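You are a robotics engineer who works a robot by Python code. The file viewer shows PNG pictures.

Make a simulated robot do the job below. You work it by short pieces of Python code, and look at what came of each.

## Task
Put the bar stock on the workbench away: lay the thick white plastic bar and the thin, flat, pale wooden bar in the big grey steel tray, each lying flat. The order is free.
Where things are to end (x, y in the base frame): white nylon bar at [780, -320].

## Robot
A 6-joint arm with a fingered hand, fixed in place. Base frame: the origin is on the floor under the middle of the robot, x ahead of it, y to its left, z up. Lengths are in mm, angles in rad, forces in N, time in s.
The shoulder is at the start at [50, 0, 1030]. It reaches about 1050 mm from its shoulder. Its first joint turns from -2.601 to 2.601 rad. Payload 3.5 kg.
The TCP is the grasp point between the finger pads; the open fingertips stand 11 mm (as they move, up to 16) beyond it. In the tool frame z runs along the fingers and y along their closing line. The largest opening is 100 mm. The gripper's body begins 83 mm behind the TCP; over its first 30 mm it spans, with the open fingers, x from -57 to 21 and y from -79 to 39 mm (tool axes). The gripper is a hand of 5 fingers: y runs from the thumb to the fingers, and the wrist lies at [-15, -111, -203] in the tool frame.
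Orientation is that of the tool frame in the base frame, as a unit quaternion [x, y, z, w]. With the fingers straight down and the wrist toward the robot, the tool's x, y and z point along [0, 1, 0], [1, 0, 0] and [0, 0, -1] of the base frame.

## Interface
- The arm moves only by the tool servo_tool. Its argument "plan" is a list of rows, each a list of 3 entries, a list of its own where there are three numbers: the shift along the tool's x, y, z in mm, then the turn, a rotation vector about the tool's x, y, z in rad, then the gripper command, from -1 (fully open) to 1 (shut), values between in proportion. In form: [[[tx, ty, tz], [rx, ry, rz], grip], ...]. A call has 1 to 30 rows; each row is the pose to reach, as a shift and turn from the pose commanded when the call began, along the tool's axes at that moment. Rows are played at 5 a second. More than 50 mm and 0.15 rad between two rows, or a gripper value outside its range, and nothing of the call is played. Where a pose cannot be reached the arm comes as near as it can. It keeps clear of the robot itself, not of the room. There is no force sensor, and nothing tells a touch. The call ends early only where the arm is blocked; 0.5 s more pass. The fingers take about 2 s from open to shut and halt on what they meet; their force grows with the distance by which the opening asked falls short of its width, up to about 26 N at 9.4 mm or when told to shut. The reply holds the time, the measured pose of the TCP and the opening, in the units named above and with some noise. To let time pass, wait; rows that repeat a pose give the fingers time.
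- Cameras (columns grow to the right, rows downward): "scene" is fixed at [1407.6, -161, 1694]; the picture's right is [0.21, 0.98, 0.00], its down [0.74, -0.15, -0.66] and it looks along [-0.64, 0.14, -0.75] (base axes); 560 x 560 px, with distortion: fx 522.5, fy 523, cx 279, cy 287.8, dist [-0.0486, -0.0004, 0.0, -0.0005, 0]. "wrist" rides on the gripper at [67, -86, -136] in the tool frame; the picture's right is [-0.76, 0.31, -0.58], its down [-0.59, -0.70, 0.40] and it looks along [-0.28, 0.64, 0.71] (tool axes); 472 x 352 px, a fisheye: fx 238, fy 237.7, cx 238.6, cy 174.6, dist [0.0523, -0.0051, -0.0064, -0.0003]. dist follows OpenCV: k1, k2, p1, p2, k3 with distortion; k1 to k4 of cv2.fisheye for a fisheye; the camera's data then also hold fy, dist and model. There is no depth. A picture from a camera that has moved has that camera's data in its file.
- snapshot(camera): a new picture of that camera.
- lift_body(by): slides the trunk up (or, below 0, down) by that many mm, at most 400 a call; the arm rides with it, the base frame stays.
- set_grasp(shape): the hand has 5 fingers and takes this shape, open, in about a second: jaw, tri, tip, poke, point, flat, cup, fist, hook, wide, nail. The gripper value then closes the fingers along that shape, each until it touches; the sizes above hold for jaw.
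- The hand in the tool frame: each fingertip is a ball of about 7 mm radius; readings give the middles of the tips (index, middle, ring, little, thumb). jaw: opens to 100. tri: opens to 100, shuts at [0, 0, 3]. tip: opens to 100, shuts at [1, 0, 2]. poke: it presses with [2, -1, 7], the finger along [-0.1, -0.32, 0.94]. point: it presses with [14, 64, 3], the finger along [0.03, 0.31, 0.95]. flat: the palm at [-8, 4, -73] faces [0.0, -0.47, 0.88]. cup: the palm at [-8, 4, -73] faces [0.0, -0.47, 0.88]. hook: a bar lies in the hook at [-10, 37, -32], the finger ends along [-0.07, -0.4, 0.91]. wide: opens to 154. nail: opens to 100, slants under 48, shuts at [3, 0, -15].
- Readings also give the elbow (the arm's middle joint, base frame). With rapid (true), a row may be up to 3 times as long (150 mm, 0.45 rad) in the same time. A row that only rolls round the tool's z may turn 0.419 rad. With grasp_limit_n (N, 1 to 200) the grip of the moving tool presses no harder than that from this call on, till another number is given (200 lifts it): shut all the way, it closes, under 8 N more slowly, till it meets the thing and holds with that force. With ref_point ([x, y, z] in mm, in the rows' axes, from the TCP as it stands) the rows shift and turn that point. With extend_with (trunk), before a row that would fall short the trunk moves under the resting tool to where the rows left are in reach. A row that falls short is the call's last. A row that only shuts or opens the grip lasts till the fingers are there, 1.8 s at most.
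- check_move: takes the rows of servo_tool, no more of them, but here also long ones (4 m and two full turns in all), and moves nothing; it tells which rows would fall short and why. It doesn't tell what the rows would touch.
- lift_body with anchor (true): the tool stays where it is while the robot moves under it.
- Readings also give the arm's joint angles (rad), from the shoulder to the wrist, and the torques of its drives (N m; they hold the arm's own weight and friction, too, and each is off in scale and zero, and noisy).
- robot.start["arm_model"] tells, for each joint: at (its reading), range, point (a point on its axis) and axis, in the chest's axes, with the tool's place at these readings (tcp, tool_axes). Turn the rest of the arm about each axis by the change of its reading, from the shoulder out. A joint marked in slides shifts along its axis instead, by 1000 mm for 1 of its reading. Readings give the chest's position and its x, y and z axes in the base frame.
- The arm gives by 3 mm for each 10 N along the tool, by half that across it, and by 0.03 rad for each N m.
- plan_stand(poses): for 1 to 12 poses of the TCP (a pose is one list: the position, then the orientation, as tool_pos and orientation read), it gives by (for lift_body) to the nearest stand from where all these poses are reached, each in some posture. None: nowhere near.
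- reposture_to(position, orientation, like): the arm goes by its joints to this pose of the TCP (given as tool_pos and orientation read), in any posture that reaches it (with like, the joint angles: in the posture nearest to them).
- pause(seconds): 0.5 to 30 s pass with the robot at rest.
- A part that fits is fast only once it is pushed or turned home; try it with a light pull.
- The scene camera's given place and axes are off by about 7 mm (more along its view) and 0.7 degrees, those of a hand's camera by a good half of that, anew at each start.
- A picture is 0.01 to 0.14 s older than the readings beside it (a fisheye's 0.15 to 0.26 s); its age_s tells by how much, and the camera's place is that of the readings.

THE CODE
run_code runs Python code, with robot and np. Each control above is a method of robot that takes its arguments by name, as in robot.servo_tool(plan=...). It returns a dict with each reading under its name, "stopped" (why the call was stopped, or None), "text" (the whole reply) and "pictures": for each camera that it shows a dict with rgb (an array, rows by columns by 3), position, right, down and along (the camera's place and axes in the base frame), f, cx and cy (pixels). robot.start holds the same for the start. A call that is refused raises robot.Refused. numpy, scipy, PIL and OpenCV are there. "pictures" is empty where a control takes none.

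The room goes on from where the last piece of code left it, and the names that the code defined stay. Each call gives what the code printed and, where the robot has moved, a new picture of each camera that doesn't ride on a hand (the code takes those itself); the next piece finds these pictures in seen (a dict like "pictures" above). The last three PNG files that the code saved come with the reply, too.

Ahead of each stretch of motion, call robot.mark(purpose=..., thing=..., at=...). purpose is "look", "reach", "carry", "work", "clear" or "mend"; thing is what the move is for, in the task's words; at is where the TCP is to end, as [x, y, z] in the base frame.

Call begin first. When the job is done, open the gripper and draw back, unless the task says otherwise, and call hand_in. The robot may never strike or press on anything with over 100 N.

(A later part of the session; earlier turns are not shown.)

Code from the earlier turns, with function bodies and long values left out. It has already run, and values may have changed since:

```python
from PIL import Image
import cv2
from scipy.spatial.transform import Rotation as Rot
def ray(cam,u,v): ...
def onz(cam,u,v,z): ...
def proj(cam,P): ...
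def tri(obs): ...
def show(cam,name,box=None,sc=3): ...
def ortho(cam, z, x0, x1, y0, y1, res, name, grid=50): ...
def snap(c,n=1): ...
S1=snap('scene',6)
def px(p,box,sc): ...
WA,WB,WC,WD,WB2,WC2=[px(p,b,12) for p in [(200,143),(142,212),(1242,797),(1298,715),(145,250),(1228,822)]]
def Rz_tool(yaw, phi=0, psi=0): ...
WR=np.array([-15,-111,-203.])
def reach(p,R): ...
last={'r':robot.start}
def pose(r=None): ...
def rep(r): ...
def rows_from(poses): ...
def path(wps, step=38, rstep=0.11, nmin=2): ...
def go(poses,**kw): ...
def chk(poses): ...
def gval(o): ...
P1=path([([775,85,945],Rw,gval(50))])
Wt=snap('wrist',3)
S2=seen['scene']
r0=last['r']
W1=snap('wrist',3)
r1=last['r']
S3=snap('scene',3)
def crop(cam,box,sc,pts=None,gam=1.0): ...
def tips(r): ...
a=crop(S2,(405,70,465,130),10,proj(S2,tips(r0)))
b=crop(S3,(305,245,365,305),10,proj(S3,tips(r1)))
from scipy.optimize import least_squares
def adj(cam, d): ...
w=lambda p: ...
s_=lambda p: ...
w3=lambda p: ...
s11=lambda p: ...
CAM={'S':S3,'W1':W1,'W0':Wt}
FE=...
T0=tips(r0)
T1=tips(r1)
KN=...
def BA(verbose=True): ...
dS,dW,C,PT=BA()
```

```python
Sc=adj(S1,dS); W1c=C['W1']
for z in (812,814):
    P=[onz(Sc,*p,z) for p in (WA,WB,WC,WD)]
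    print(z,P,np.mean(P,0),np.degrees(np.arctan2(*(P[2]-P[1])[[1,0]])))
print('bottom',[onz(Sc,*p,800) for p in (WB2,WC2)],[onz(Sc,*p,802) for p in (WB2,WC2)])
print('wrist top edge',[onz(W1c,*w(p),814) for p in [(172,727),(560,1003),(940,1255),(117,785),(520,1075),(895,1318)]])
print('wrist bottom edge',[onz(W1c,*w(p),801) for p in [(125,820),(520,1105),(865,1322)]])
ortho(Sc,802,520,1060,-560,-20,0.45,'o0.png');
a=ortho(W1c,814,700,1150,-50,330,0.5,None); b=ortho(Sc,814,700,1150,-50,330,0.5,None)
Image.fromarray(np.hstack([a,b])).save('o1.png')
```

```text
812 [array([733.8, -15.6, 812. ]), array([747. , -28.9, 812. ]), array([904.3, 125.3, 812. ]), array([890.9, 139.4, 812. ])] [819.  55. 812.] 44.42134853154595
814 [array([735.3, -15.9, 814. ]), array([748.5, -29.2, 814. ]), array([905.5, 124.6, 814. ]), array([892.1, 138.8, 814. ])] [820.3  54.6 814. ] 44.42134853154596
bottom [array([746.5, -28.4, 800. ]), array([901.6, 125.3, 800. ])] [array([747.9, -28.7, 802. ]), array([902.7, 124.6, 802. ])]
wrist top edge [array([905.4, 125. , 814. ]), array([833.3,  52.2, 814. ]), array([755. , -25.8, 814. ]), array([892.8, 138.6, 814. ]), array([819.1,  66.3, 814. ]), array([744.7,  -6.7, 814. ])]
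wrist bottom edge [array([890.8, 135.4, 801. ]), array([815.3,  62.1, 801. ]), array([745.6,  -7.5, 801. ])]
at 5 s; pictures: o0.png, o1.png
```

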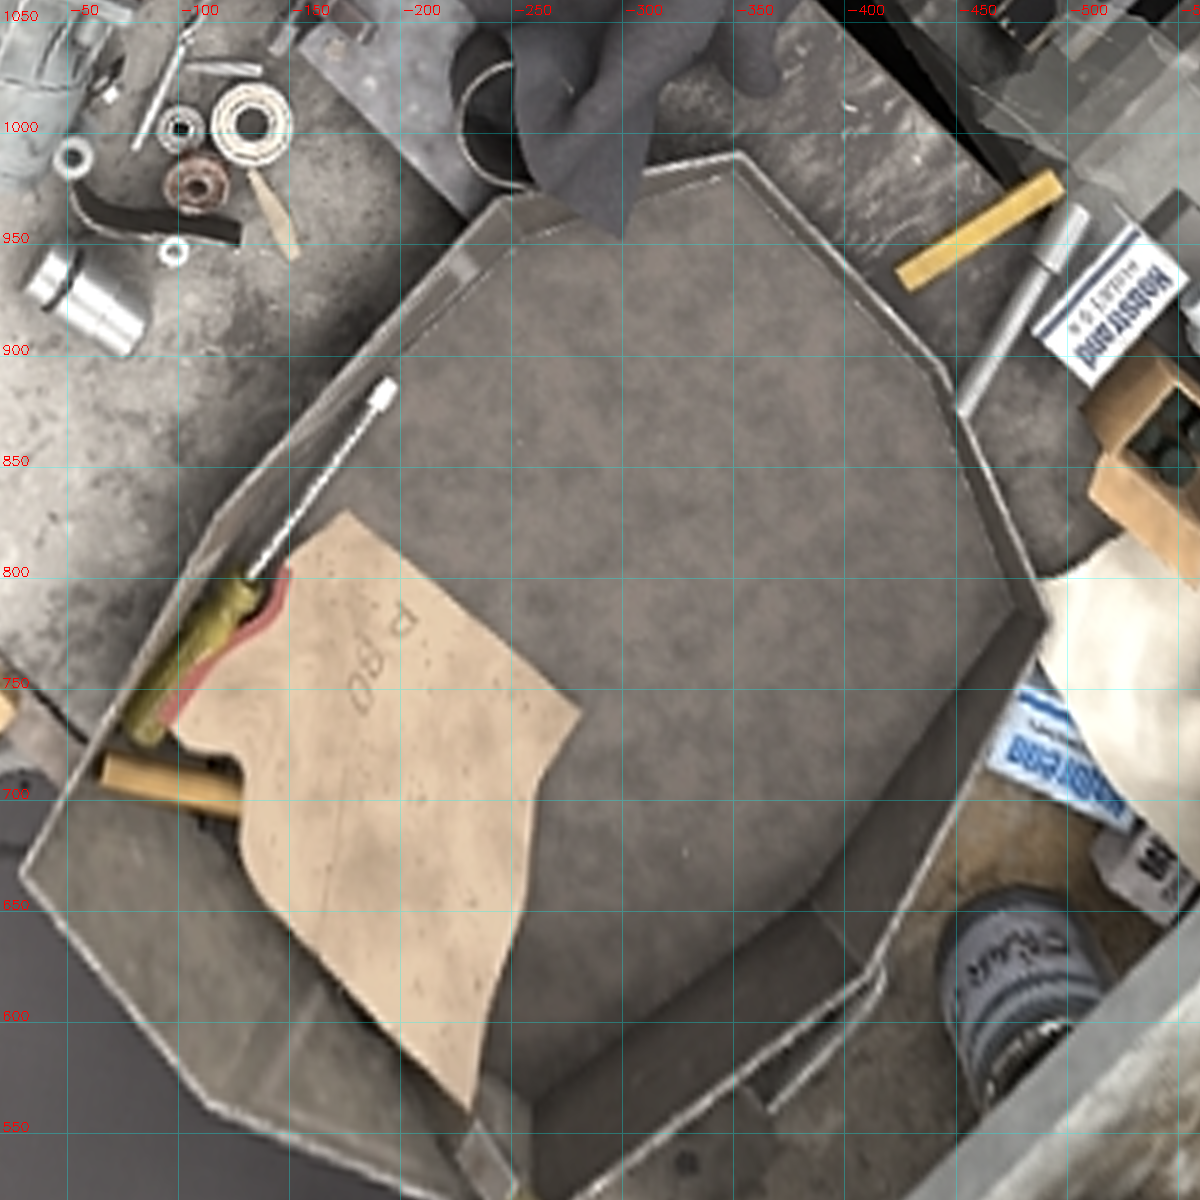

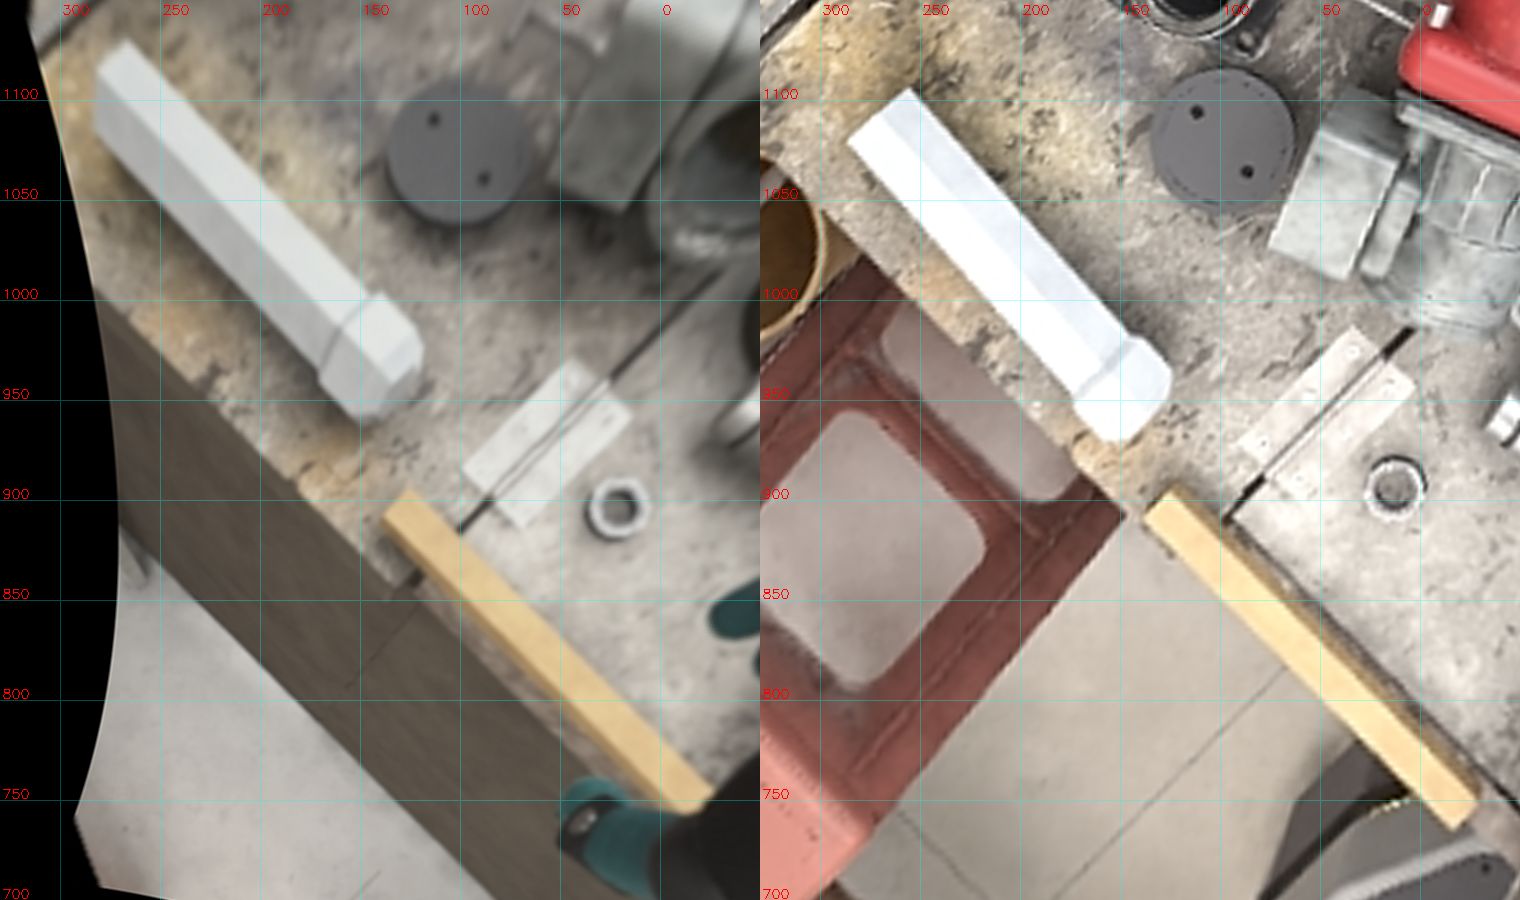

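```python
Rw=Rz_tool(np.radians(44.7))
robot.mark(purpose='reach',thing='thin, flat, pale wooden bar',at=[819.5,55.5,812.5])
r=go(path([([814,61,885],Rw,gval(46)),([819.5,55.5,845],Rw,gval(44))],step=30))
W2=snap('wrist',3); r2=last['r']; S4=snap('scene',3)
W2c=adj(W2,dW)
wood=np.array([[734.5,-15.7,813],[747.7,-29,813],[905,125,813],[892,138.8,813]])
pts=np.vstack([wood,(wood[0]+wood[3])/2,(wood[1]+wood[2])/2,tips(r2)[[0,1,4]]])
Image.fromarray(crop(W2,(0,0,360,352),4,proj(W2c,pts))).save('w1.png')
Image.fromarray(crop(S4,(265,270,385,390),10,proj(adj(S4,dS),pts))).save('s1.png')
```

```text
stopped : None
time : 6.5
tool_pos : [820.4, 53.7, 845.7]
orientation : [0.926, 0.378, -0.004, 0.0]
opening : 43.6
fingertips : [[8.6, 29.2, 4.3], [-9.3, 29.3, 3.9], [-24.0, -17.2, -41.0], [-32.9, -15.2, -49.2], [0.0, -29.7, 2.7]]
joint angles : [-0.178, 1.599, 0.0, 0.215, -0.553, -1.257, 1.052]
joint torques : [0.32, 16.8, -0.41, -0.78, -0.68, 0.54, 0.25]
chest position : [-0.3, 0.9, 1031.0]
at 6 s; pictures: scene, w1.png, s1.png
```

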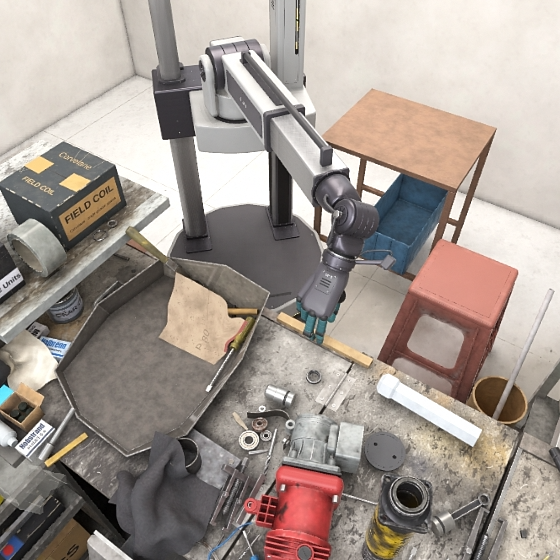

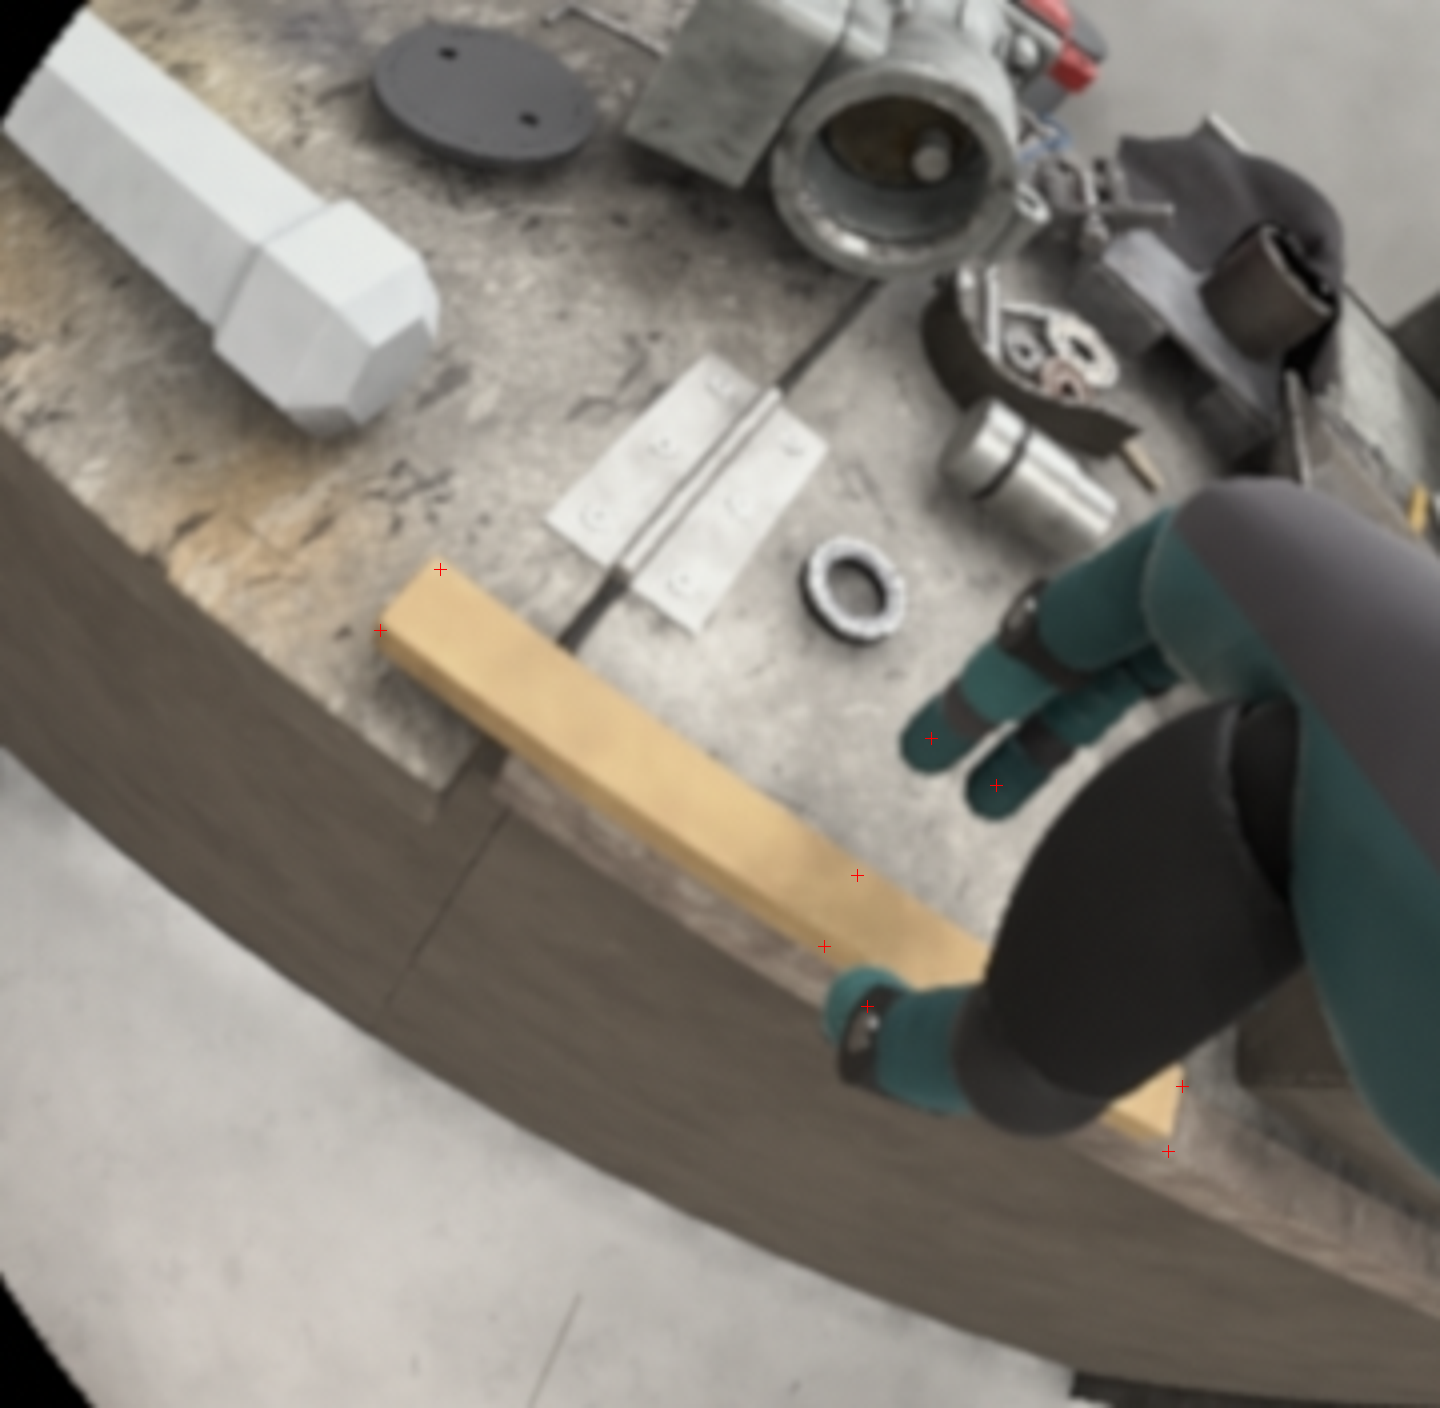

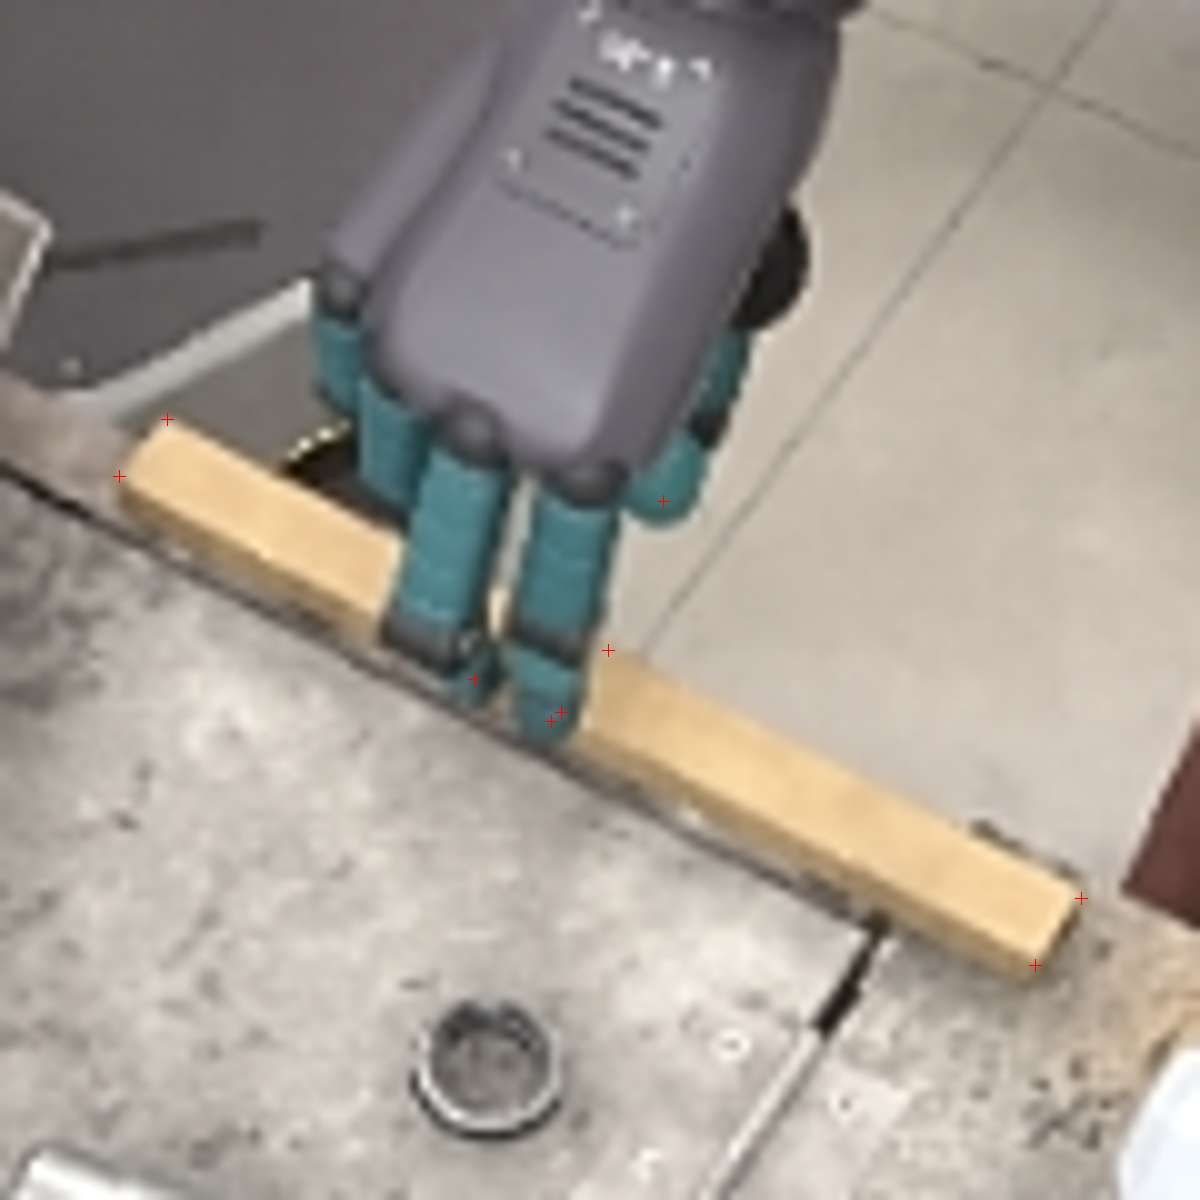

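```python
w4=lambda p:px(p,(0,0),4)
CAM['W2']=W2
for n,p in dict(hole1=(448,52),hole2=(528,119),h1=(708,352),h2=(544,519),h3=(829,442),nut=(856,588),wC=(438,555),wD=(378,620),b1=(778,391),b2=(622,571)).items(): FE[n].append(('W2',w4(p)))
FE['h4']=[('W1',w((428,792))),('W2',w4((696,637)))]
FE['wA']=[('S',WA),('W2',w4((1169,1136)))]
FE['wB']=[('S',WB),('W2',w4((1183,1068)))]
FE['hd1']=[('W1',w((66,366))),('W2',w4((348,199)))]
FE['hd2']=[('W1',w((62,487))),('W2',w4((338,307)))]
T2=tips(r2); q=lambda p:px(p,(265,270),10)
KN+=[('W2',T2[0],w4((931,741)),1.0),('W2',T2[1],w4((997,788)),1.0),('W2',T2[4],w4((868,1010)),2),
     ('S',T2[0],q((547,718)),.7),('S',T2[1],q((473,678)),.7),('S',T2[4],q((660,492)),.7)]
dS,dW,C,PT=BA()
print(np.mean([PT[k] for k in ('wA','wB','wC','wD')],0))
for z in (799,801,803): print(z,[ (lambda p:round(-0.703*p[0]+0.711*p[1],1))(onz(C['W2'],*w4(p),z)) for p in [(388,655),(600,815),(820,968)]])
print([round(-0.703*PT[k][0]+0.711*PT[k][1],1) for k in ('wA','wD','wB','wC')])
```

```text
scene [  1.9   0.7 -12. ] [-0.6, -0.11, -0.12] wrist [ 2.2  1.6 -8.3] [0.07, 0.24, 0.17]
hole1 [1094.8  113.2  813.1] [1.4 1.2 1.6] [('W1', array([0.1, 0.1])), ('S', array([0.2, 0. ])), ('W2', array([ 0.1, -0. ]))]
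hole2 [1065.    88.   812.8] [1.3 1.1 1.5] [('W1', array([-0.1,  0.2])), ('S', array([0.1, 0. ])), ('W2', array([ 0.1, -0.1]))]
h1 [983.4  37.4 801.7] [1.1 1.  1.4] [('W1', array([-0.3, -0. ])), ('S', array([0.2, 0.1])), ('W2', array([0.4, 0.1]))]
h2 [924.3  95.8 802.2] [1.  0.9 1.5] [('W1', array([-0.5, -0. ])), ('S', array([-0.2, -0. ])), ('W2', array([0.2, 0. ]))]
h3 [953.1   5.2 802. ] [1.  1.  1.4] [('W1', array([ 0.2, -0.2])), ('S', array([ 0., -0.])), ('W2', array([-0.1,  0.1]))]
nut [902.2  15.  804.8] [0.9 1.  1.4] [('W1', array([ 0.2, -0. ])), ('S', array([0.1, 0.1])), ('W2', array([-0. ,  0.1]))]
wC [907.1 125.5 815.2] [1.  0.8 1.5] [('W1', array([ 0. , -0.6])), ('S', array([ 0., -0.])), ('W2', array([0. , 0.4]))]
wD [893.7 139.1 814.8] [0.9 0.8 1.6] [('W1', array([0. , 0.1])), ('S', array([0.2, 0. ])), ('W2', array([ 0., -0.]))]
b1 [967.8  20.5 805.6] [1.1 1.  1.4] [('W1', array([-0.2, -0.1])), ('S', array([-0.2, -0.1])), ('W2', array([ 0., -0.]))]
b2 [907.6  80.9 806. ] [0.9 0.8 1.5] [('W1', array([-0.1, -0.1])), ('S', array([0.1, 0. ])), ('W2', array([0.1, 0.1]))]
j1 [1056.    59.9  879.2] [1.3 1.2 1.5] [('W1', array([-0.1, -0.1])), ('S', array([-0.2, -0. ]))]
j2 [1039.9   25.5  875. ] [1.3 1.3 1.5] [('W1', array([0.4, 0.2])), ('S', array([0.5, 0.1]))]
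e1 [1102.7  262.6  836.5] [1.5 1.5 1.9] [('W1', array([-0.4, -0.1])), ('S', array([-0.1,  0.1])), ('W0', array([0.4, 0.8]))]
e2 [1089.4  276.   836.4] [1.5 1.5 1.9] [('W1', array([-0.5, -0. ])), ('S', array([-0.3,  0.2])), ('W0', array([0.6, 0. ]))]
ferrule [ 609.4 -235.1  870.7] [2.5 1.9 2.8] [('S', array([-0.3, -0.3])), ('W0', array([-0.5, -0.5]))]
rim [ 642.  -117.   882.5] [1.9 1.5 2.2] [('S', array([0.1, 0.1])), ('W0', array([0.1, 0.1]))]
pipe [627.4 809.2 562.2] [3.  3.8 5.4] [('S', array([ 0., -0.])), ('W0', array([0., 0.]))]
h4 [888.8  67.8 808.8] [ 6.5  7.3 13.9] [('W1', array([0.1, 0.7])), ('W2', array([-0. , -0.4]))]
wA [738.6 -15.9 815.3] [1.1 1.4 1.6] [('S', array([0.1, 0.2])), ('W2', array([0.1, 0.1]))]
wB [752.6 -29.2 815.9] [1.  1.4 1.5] [('S', array([0.2, 0.4])), ('W2', array([0.2, 0.1]))]
hd1 [980.7 146.  842.4] [4.8 1.2 4.5] [('W1', array([ 0., -0.])), ('W2', array([-0.,  0.]))]
hd2 [950.2 147.5 839.9] [5.3 1.3 5.8] [('W1', array([ 0.6, -0.3])), ('W2', array([-0.4,  0.2]))]
S [-0.4  0.6]
S [-0.  -0.2]
S [ 0.  -0.3]
S [-0.3 -0.6]
S [-0.  -0.5]
W1 [-0.2  0.1]
W1 [-0.1  1.5]
W1 [0.2 2. ]
W0 [-0.3 -0.9]
W0 [-0.3 -0.6]
W0 [ 1.5 -1.1]
W2 [-0.2 -0.5]
W2 [-0.5 -0.5]
W2 [-0.4 -1. ]
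S [ 0.1 -0.1]
S [-0.2 -0.4]
S [-0.   0.4]
[823.   54.9 815.3]
799 [np.float64(-531.8), np.float64(-531.0), np.float64(-529.5)]
801 [np.float64(-530.9), np.float64(-530.1), np.float64(-528.6)]
803 [np.float64(-530.0), np.float64(-529.2), np.float64(-527.7)]
[np.float64(-530.5), np.float64(-529.3), np.float64(-549.9), np.float64(-548.5)]
at 6 s; pictures: none, as the robot has not moved
```

```python
Rw=Rz_tool(np.radians(45))
robot.mark(purpose='reach',thing='thin, flat, pale wooden bar',at=[823,55,813.7])
pg=np.array([822.6,55.3,813.7])
r=go([(pg+[0,0,19],Rw,gval(44)),(pg+[0,0,7],Rw,gval(44)),(pg+[0,0,1.5],Rw,gval(44)),(pg,Rw,gval(44)),(pg,Rw,1.0)],grasp_limit_n=12)
W3=snap('wrist',3); r3=last['r']; S5=snap('scene',3)
Image.fromarray(crop(W3,(0,0,360,352),4,proj(adj(W3,dW),tips(r3)[[0,1,4]]))).save('w1.png')
Image.fromarray(crop(S5,(265,270,385,390),10)).save('s1.png')
print(tips(r3))
```

```text
stopped : None
time : 9.0
tool_pos : [820.6, 57.0, 813.9]
orientation : [0.924, 0.381, 0.001, 0.0]
opening : 17.7
fingertips : [[8.7, 14.2, 4.2], [-8.0, 13.8, 2.7], [-23.1, -17.9, -43.9], [-33.5, -15.3, -52.4], [1.6, -15.8, 2.7]]
joint angles : [-0.18, 1.552, 0.0, 0.213, -0.559, -1.203, 1.079]
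joint torques : [0.45, 16.14, -0.75, -1.76, -0.63, 0.42, 0.22]
chest position : [-0.3, 0.9, 1031.0]
[[836.8  53.1 809.7]
 [824.7  41.6 811.2]
 [791.5  53.4 857.7]
 [786.   44.2 866.2]
 [810.6  69.3 811.2]]
at 9 s; pictures: scene, w1.png, s1.png
```

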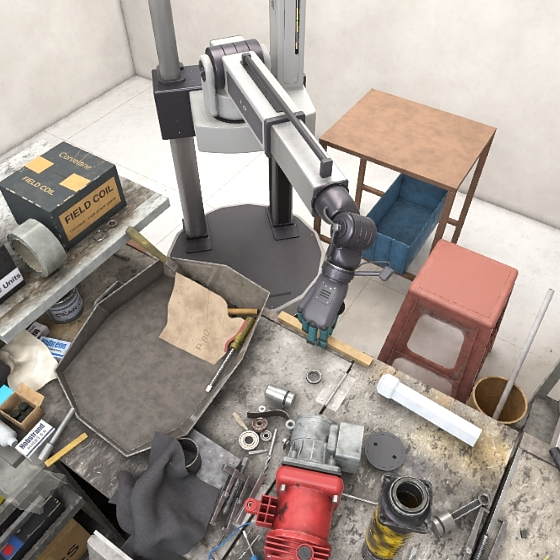

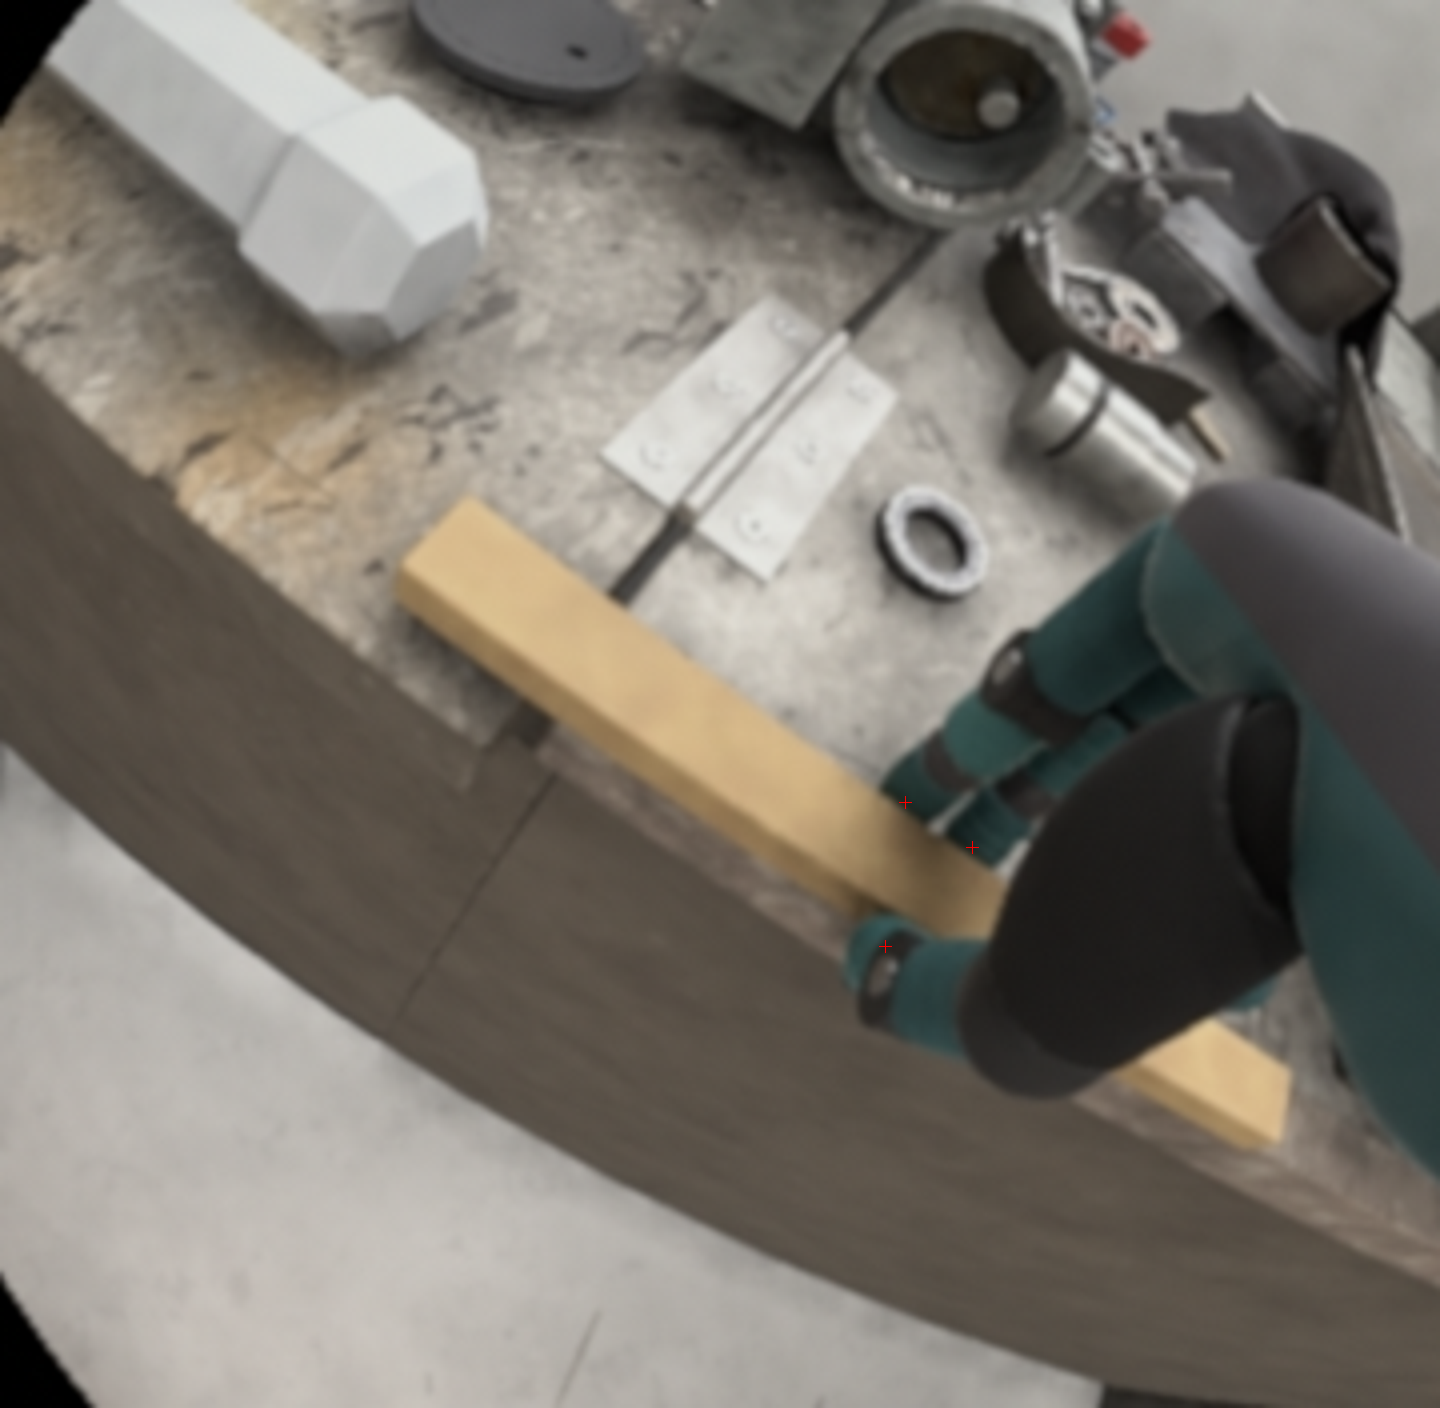

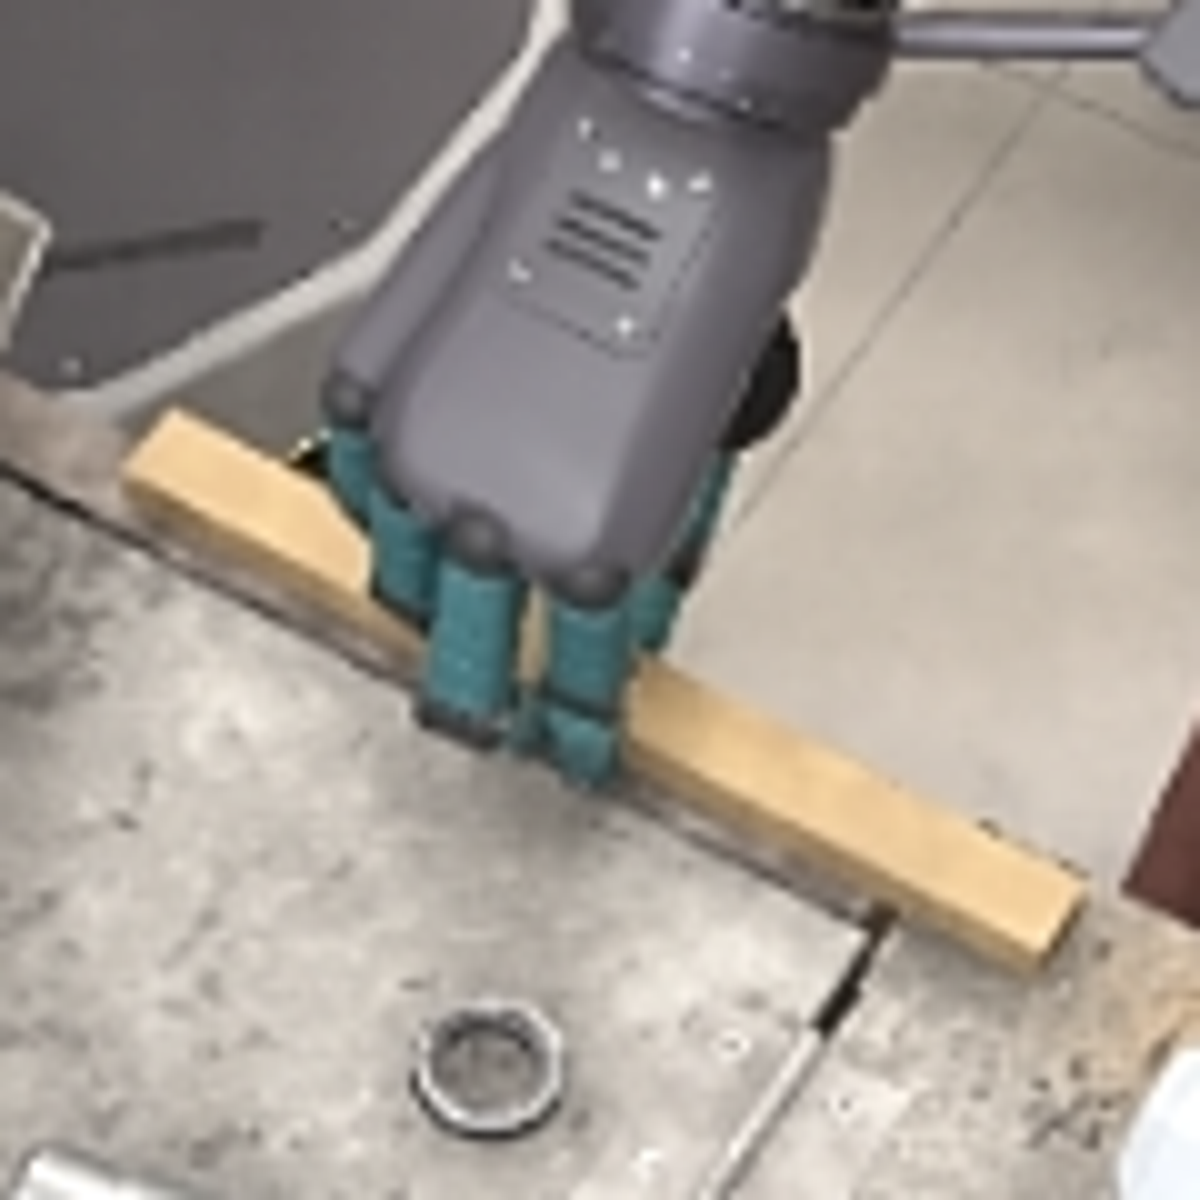

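```python
Sc=C['S']
show(S1,'s2.png',(100,170,220,290),10)
Image.fromarray(crop(Wt,(310,260,430,352),10,gam=0.7)).save('w2.png')
for z in (900,950,1000,1050): print(z,[onz(Sc,*p,z) for p in [(168,201),(0,337),(128,230)]])
print(tri([(Sc,128,230),(C['W0'],377,329)]))
Rp=Rz_tool(np.radians(25))
p0,_=pose()
PC=path([(p0+[0,0,45],Rw,1),([824,10,918],Rz_tool(np.radians(43)),1),([832,-180,928],Rz_tool(np.radians(34)),1),([840,-335,895],Rp,1)],step=36)
chk(PC); print(len(PC)); print(np.array([p for p,_,_ in PC]))
```

```text
900 [array([ 424.5, -224.3,  900. ]), array([ 755.7, -564.8,  900. ]), array([ 506.6, -319.2,  900. ])]
950 [array([ 486.3, -220.4,  950. ]), array([ 796.8, -539.6,  950. ]), array([ 563.3, -309.3,  950. ])]
1000 [array([ 548.1, -216.4, 1000. ]), array([ 838. , -514.5, 1000. ]), array([ 620. , -299.5, 1000. ])]
1050 [array([ 609.9, -212.5, 1050. ]), array([ 879.1, -489.3, 1050. ]), array([ 676.6, -289.6, 1050. ])]
(array([ 567.1, -309.6,  956.9]), [2.9, 2.9])
every row is in reach
fingertips at the last pose, as now bent (base frame): [[857.0, -345.0, 892.0], [842.0, -352.0, 893.0], [815.0, -329.0, 940.0], [807.0, -335.0, 948.0], [838.0, -321.0, 894.0]]
16
[[ 820.6   57.   826.2]
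 [ 820.6   57.   851. ]
 [ 821.2   49.4  882.8]
 [ 823.1   24.5  911.2]
 [ 824.6   -1.7  919.6]
 [ 826.   -31.2  922.6]
 [ 827.4  -64.4  924.9]
 [ 828.7  -99.6  926.5]
 [ 830.1 -135.3  927.5]
 [ 831.5 -170.   928. ]
 [ 833.1 -202.7  927. ]
 [ 834.7 -235.2  922.7]
 [ 836.3 -267.5  915.6]
 [ 838.1 -299.7  906.5]
 [ 839.4 -323.8  898.7]
 [ 840.  -335.   895. ]]
at 9 s; pictures: scene, s2.png, w2.png
```

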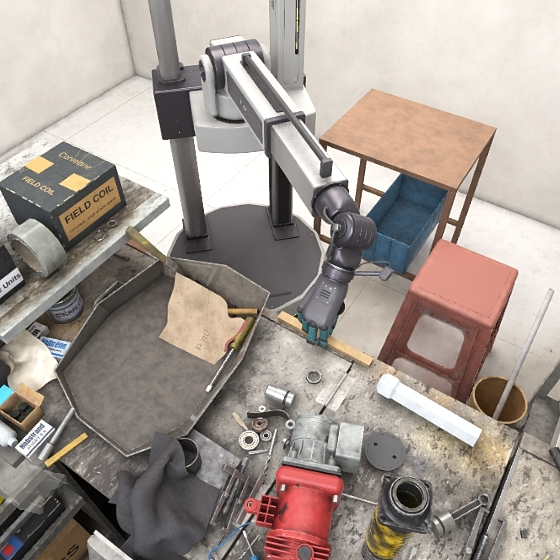

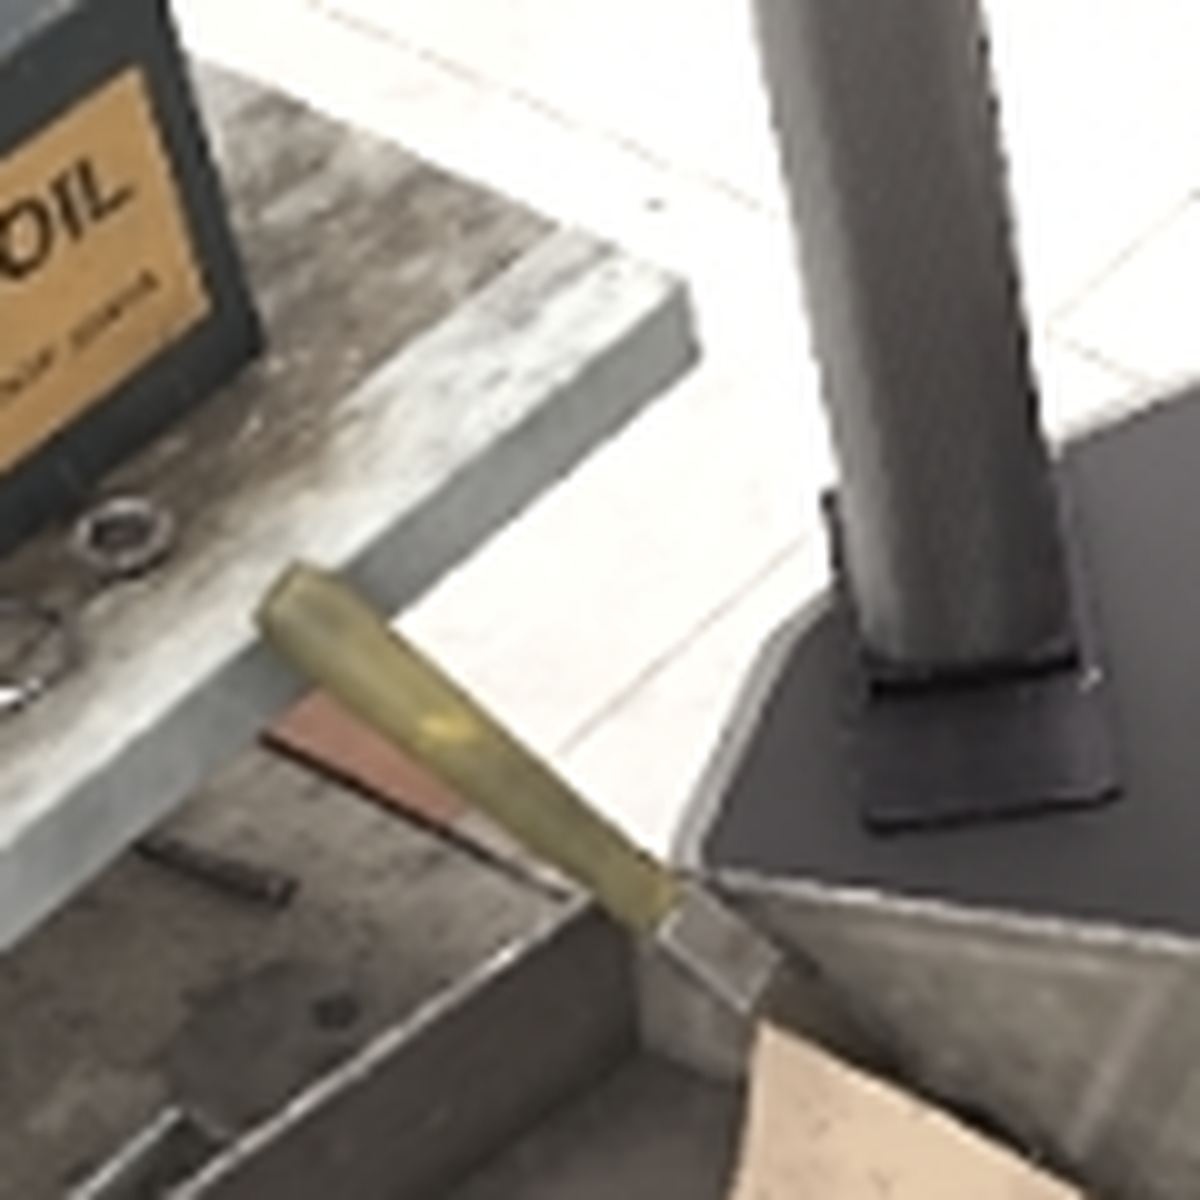

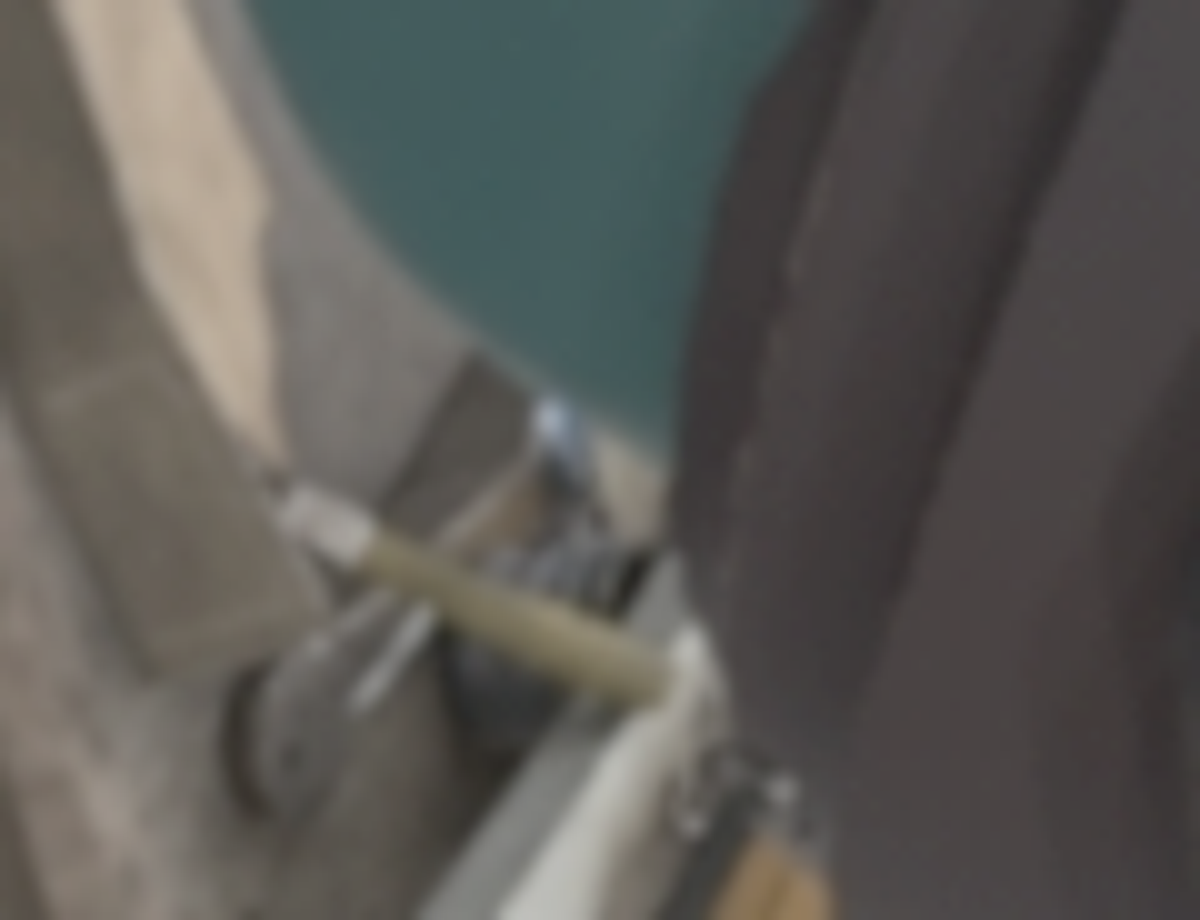

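```python
sa=lambda p:px(p,(100,170),10); wa=lambda p:px(p,(310,260),10)
print('nut',tri([(Sc,*sa((122,533))),(C['W0'],*wa((770,790)))]))
print('box corner',tri([(Sc,*sa((265,350))),(C['W0'],*wa((750,780)))]))
def plane(cam,a,b):
    o,d1=ray(cam,*a);_,d2=ray(cam,*b);n=np.cross(d1,d2);return o,n/np.linalg.norm(n)
for nm,(a,b),ps in [('top edge',(sa((685,283)),sa((0,830))),[wa((500,915)),wa((600,760)),wa((685,635))]),('bottom edge',(sa((700,352)),sa((0,950))),[wa((415,912)),wa((550,745)),wa((665,560))])]:
    o,n=plane(Sc,a,b)
    for p in ps:
        o2,d=ray(C['W0'],*p); t=((o-o2)@n)/(d@n); print(nm,o2+t*d)
# forearm size from the scene picture
p,R=pose(r1); wc=p+R@WR; sh=np.array([50.7,0,1031]); u=(wc-sh)/np.linalg.norm(wc-sh); l=np.cross([0,0,1],u); l/=np.linalg.norm(l); up=np.cross(u,l)
pts=[wc]+[wc-u*d+l*a*h+up*b*h for d,h in [(85,37),(330,46)] for a in (-1,1) for b in (-1,1)]
Image.fromarray(crop(S3,(200,30,420,230),6,proj(Sc,pts))).save('s1.png')
```

```text
nut (array([ 545.4, -343.3,  971.3]), [9.0, 9.0])
box corner (array([ 534.9, -302.5,  991.8]), [2.8, 2.8])
top edge [ 490.9 -245.9  942.6]
top edge [ 548.  -319.3  931.9]
top edge [ 594.4 -354.8  940.8]
bottom edge [ 495.9 -285.3  893.6]
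bottom edge [ 549.4 -297.8  924.9]
bottom edge [ 626.3 -376.8  921.5]
at 9 s; pictures: s1.png
```

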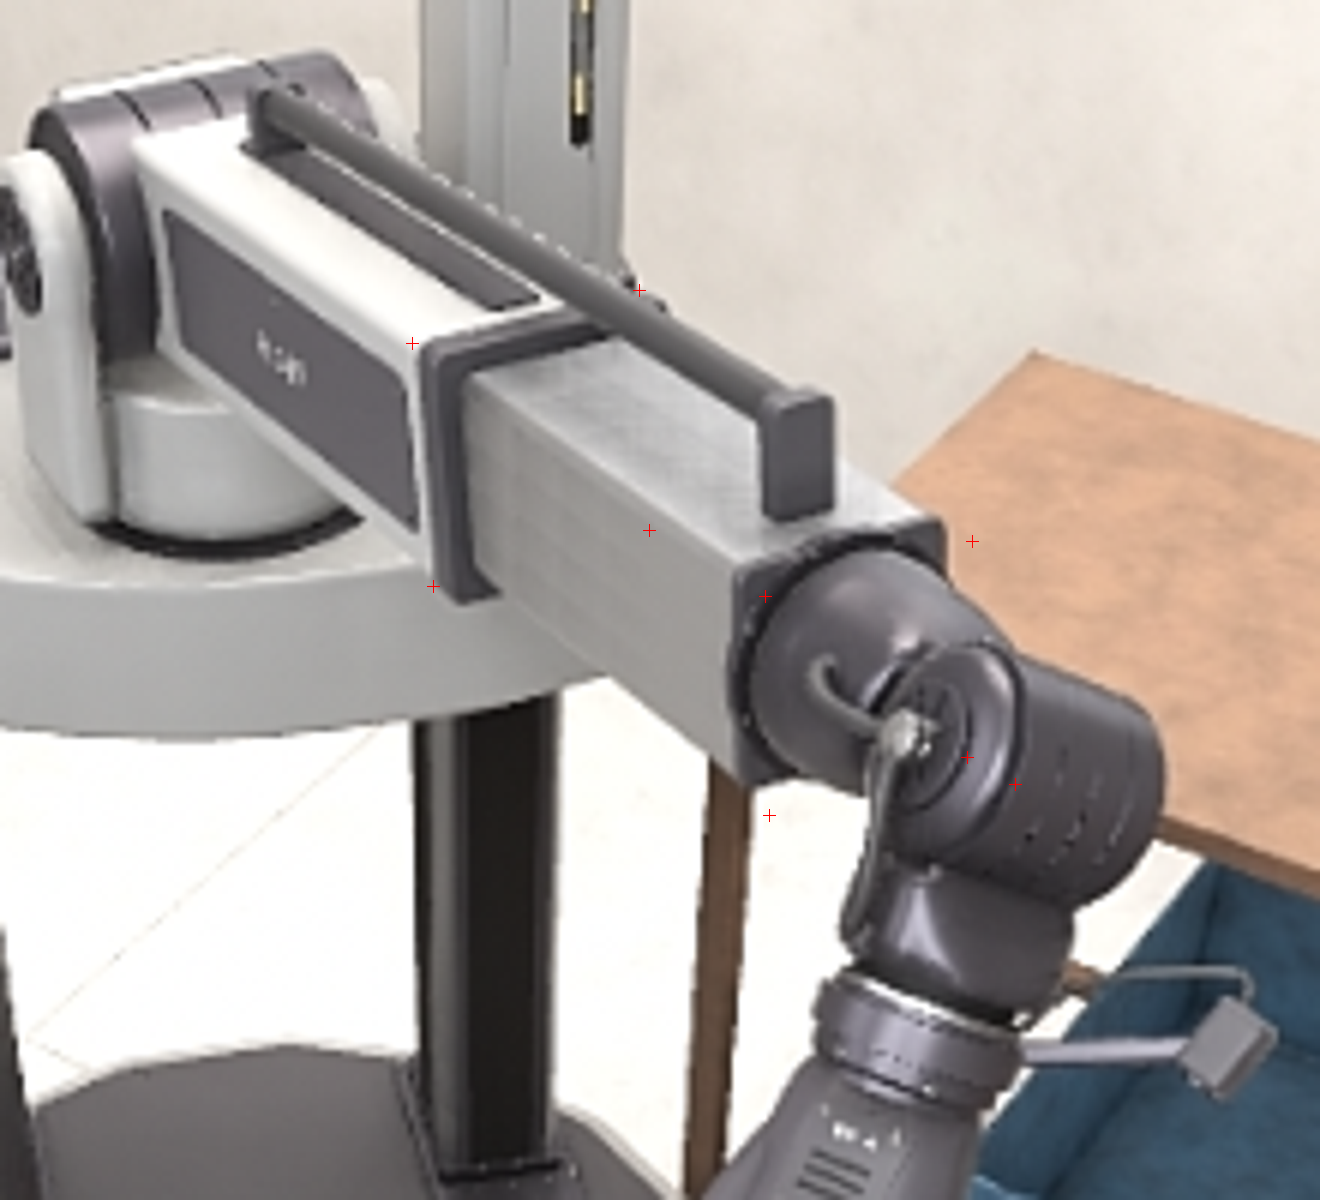

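```python
robot.mark(purpose='carry',thing='thin, flat, pale wooden bar',at=[843,-365,816])
r=go(PC)
W4=snap('wrist',3); r4=last['r']; S6=snap('scene',3)
show(W4,'w1.png')
Image.fromarray(crop(S6,(20,170,300,480),4)).save('s1.png')
```

```text
stopped : None
time : 13.2
tool_pos : [843.0, -335.3, 896.6]
orientation : [0.976, 0.219, -0.001, 0.0]
opening : 15.6
fingertips : [[7.7, 13.0, 4.2], [-9.0, 12.9, 2.4], [-22.9, -20.1, -55.0], [-32.4, -16.8, -62.7], [0.6, -16.7, 1.8]]
joint angles : [0.319, 1.662, 0.0, 0.295, -0.482, -1.225, 0.874]
joint torques : [0.11, 18.44, -0.55, 0.33, -0.6, 0.54, 0.24]
chest position : [-0.1, 0.1, 1030.0]
at 13 s; pictures: scene, w1.png, s1.png
```

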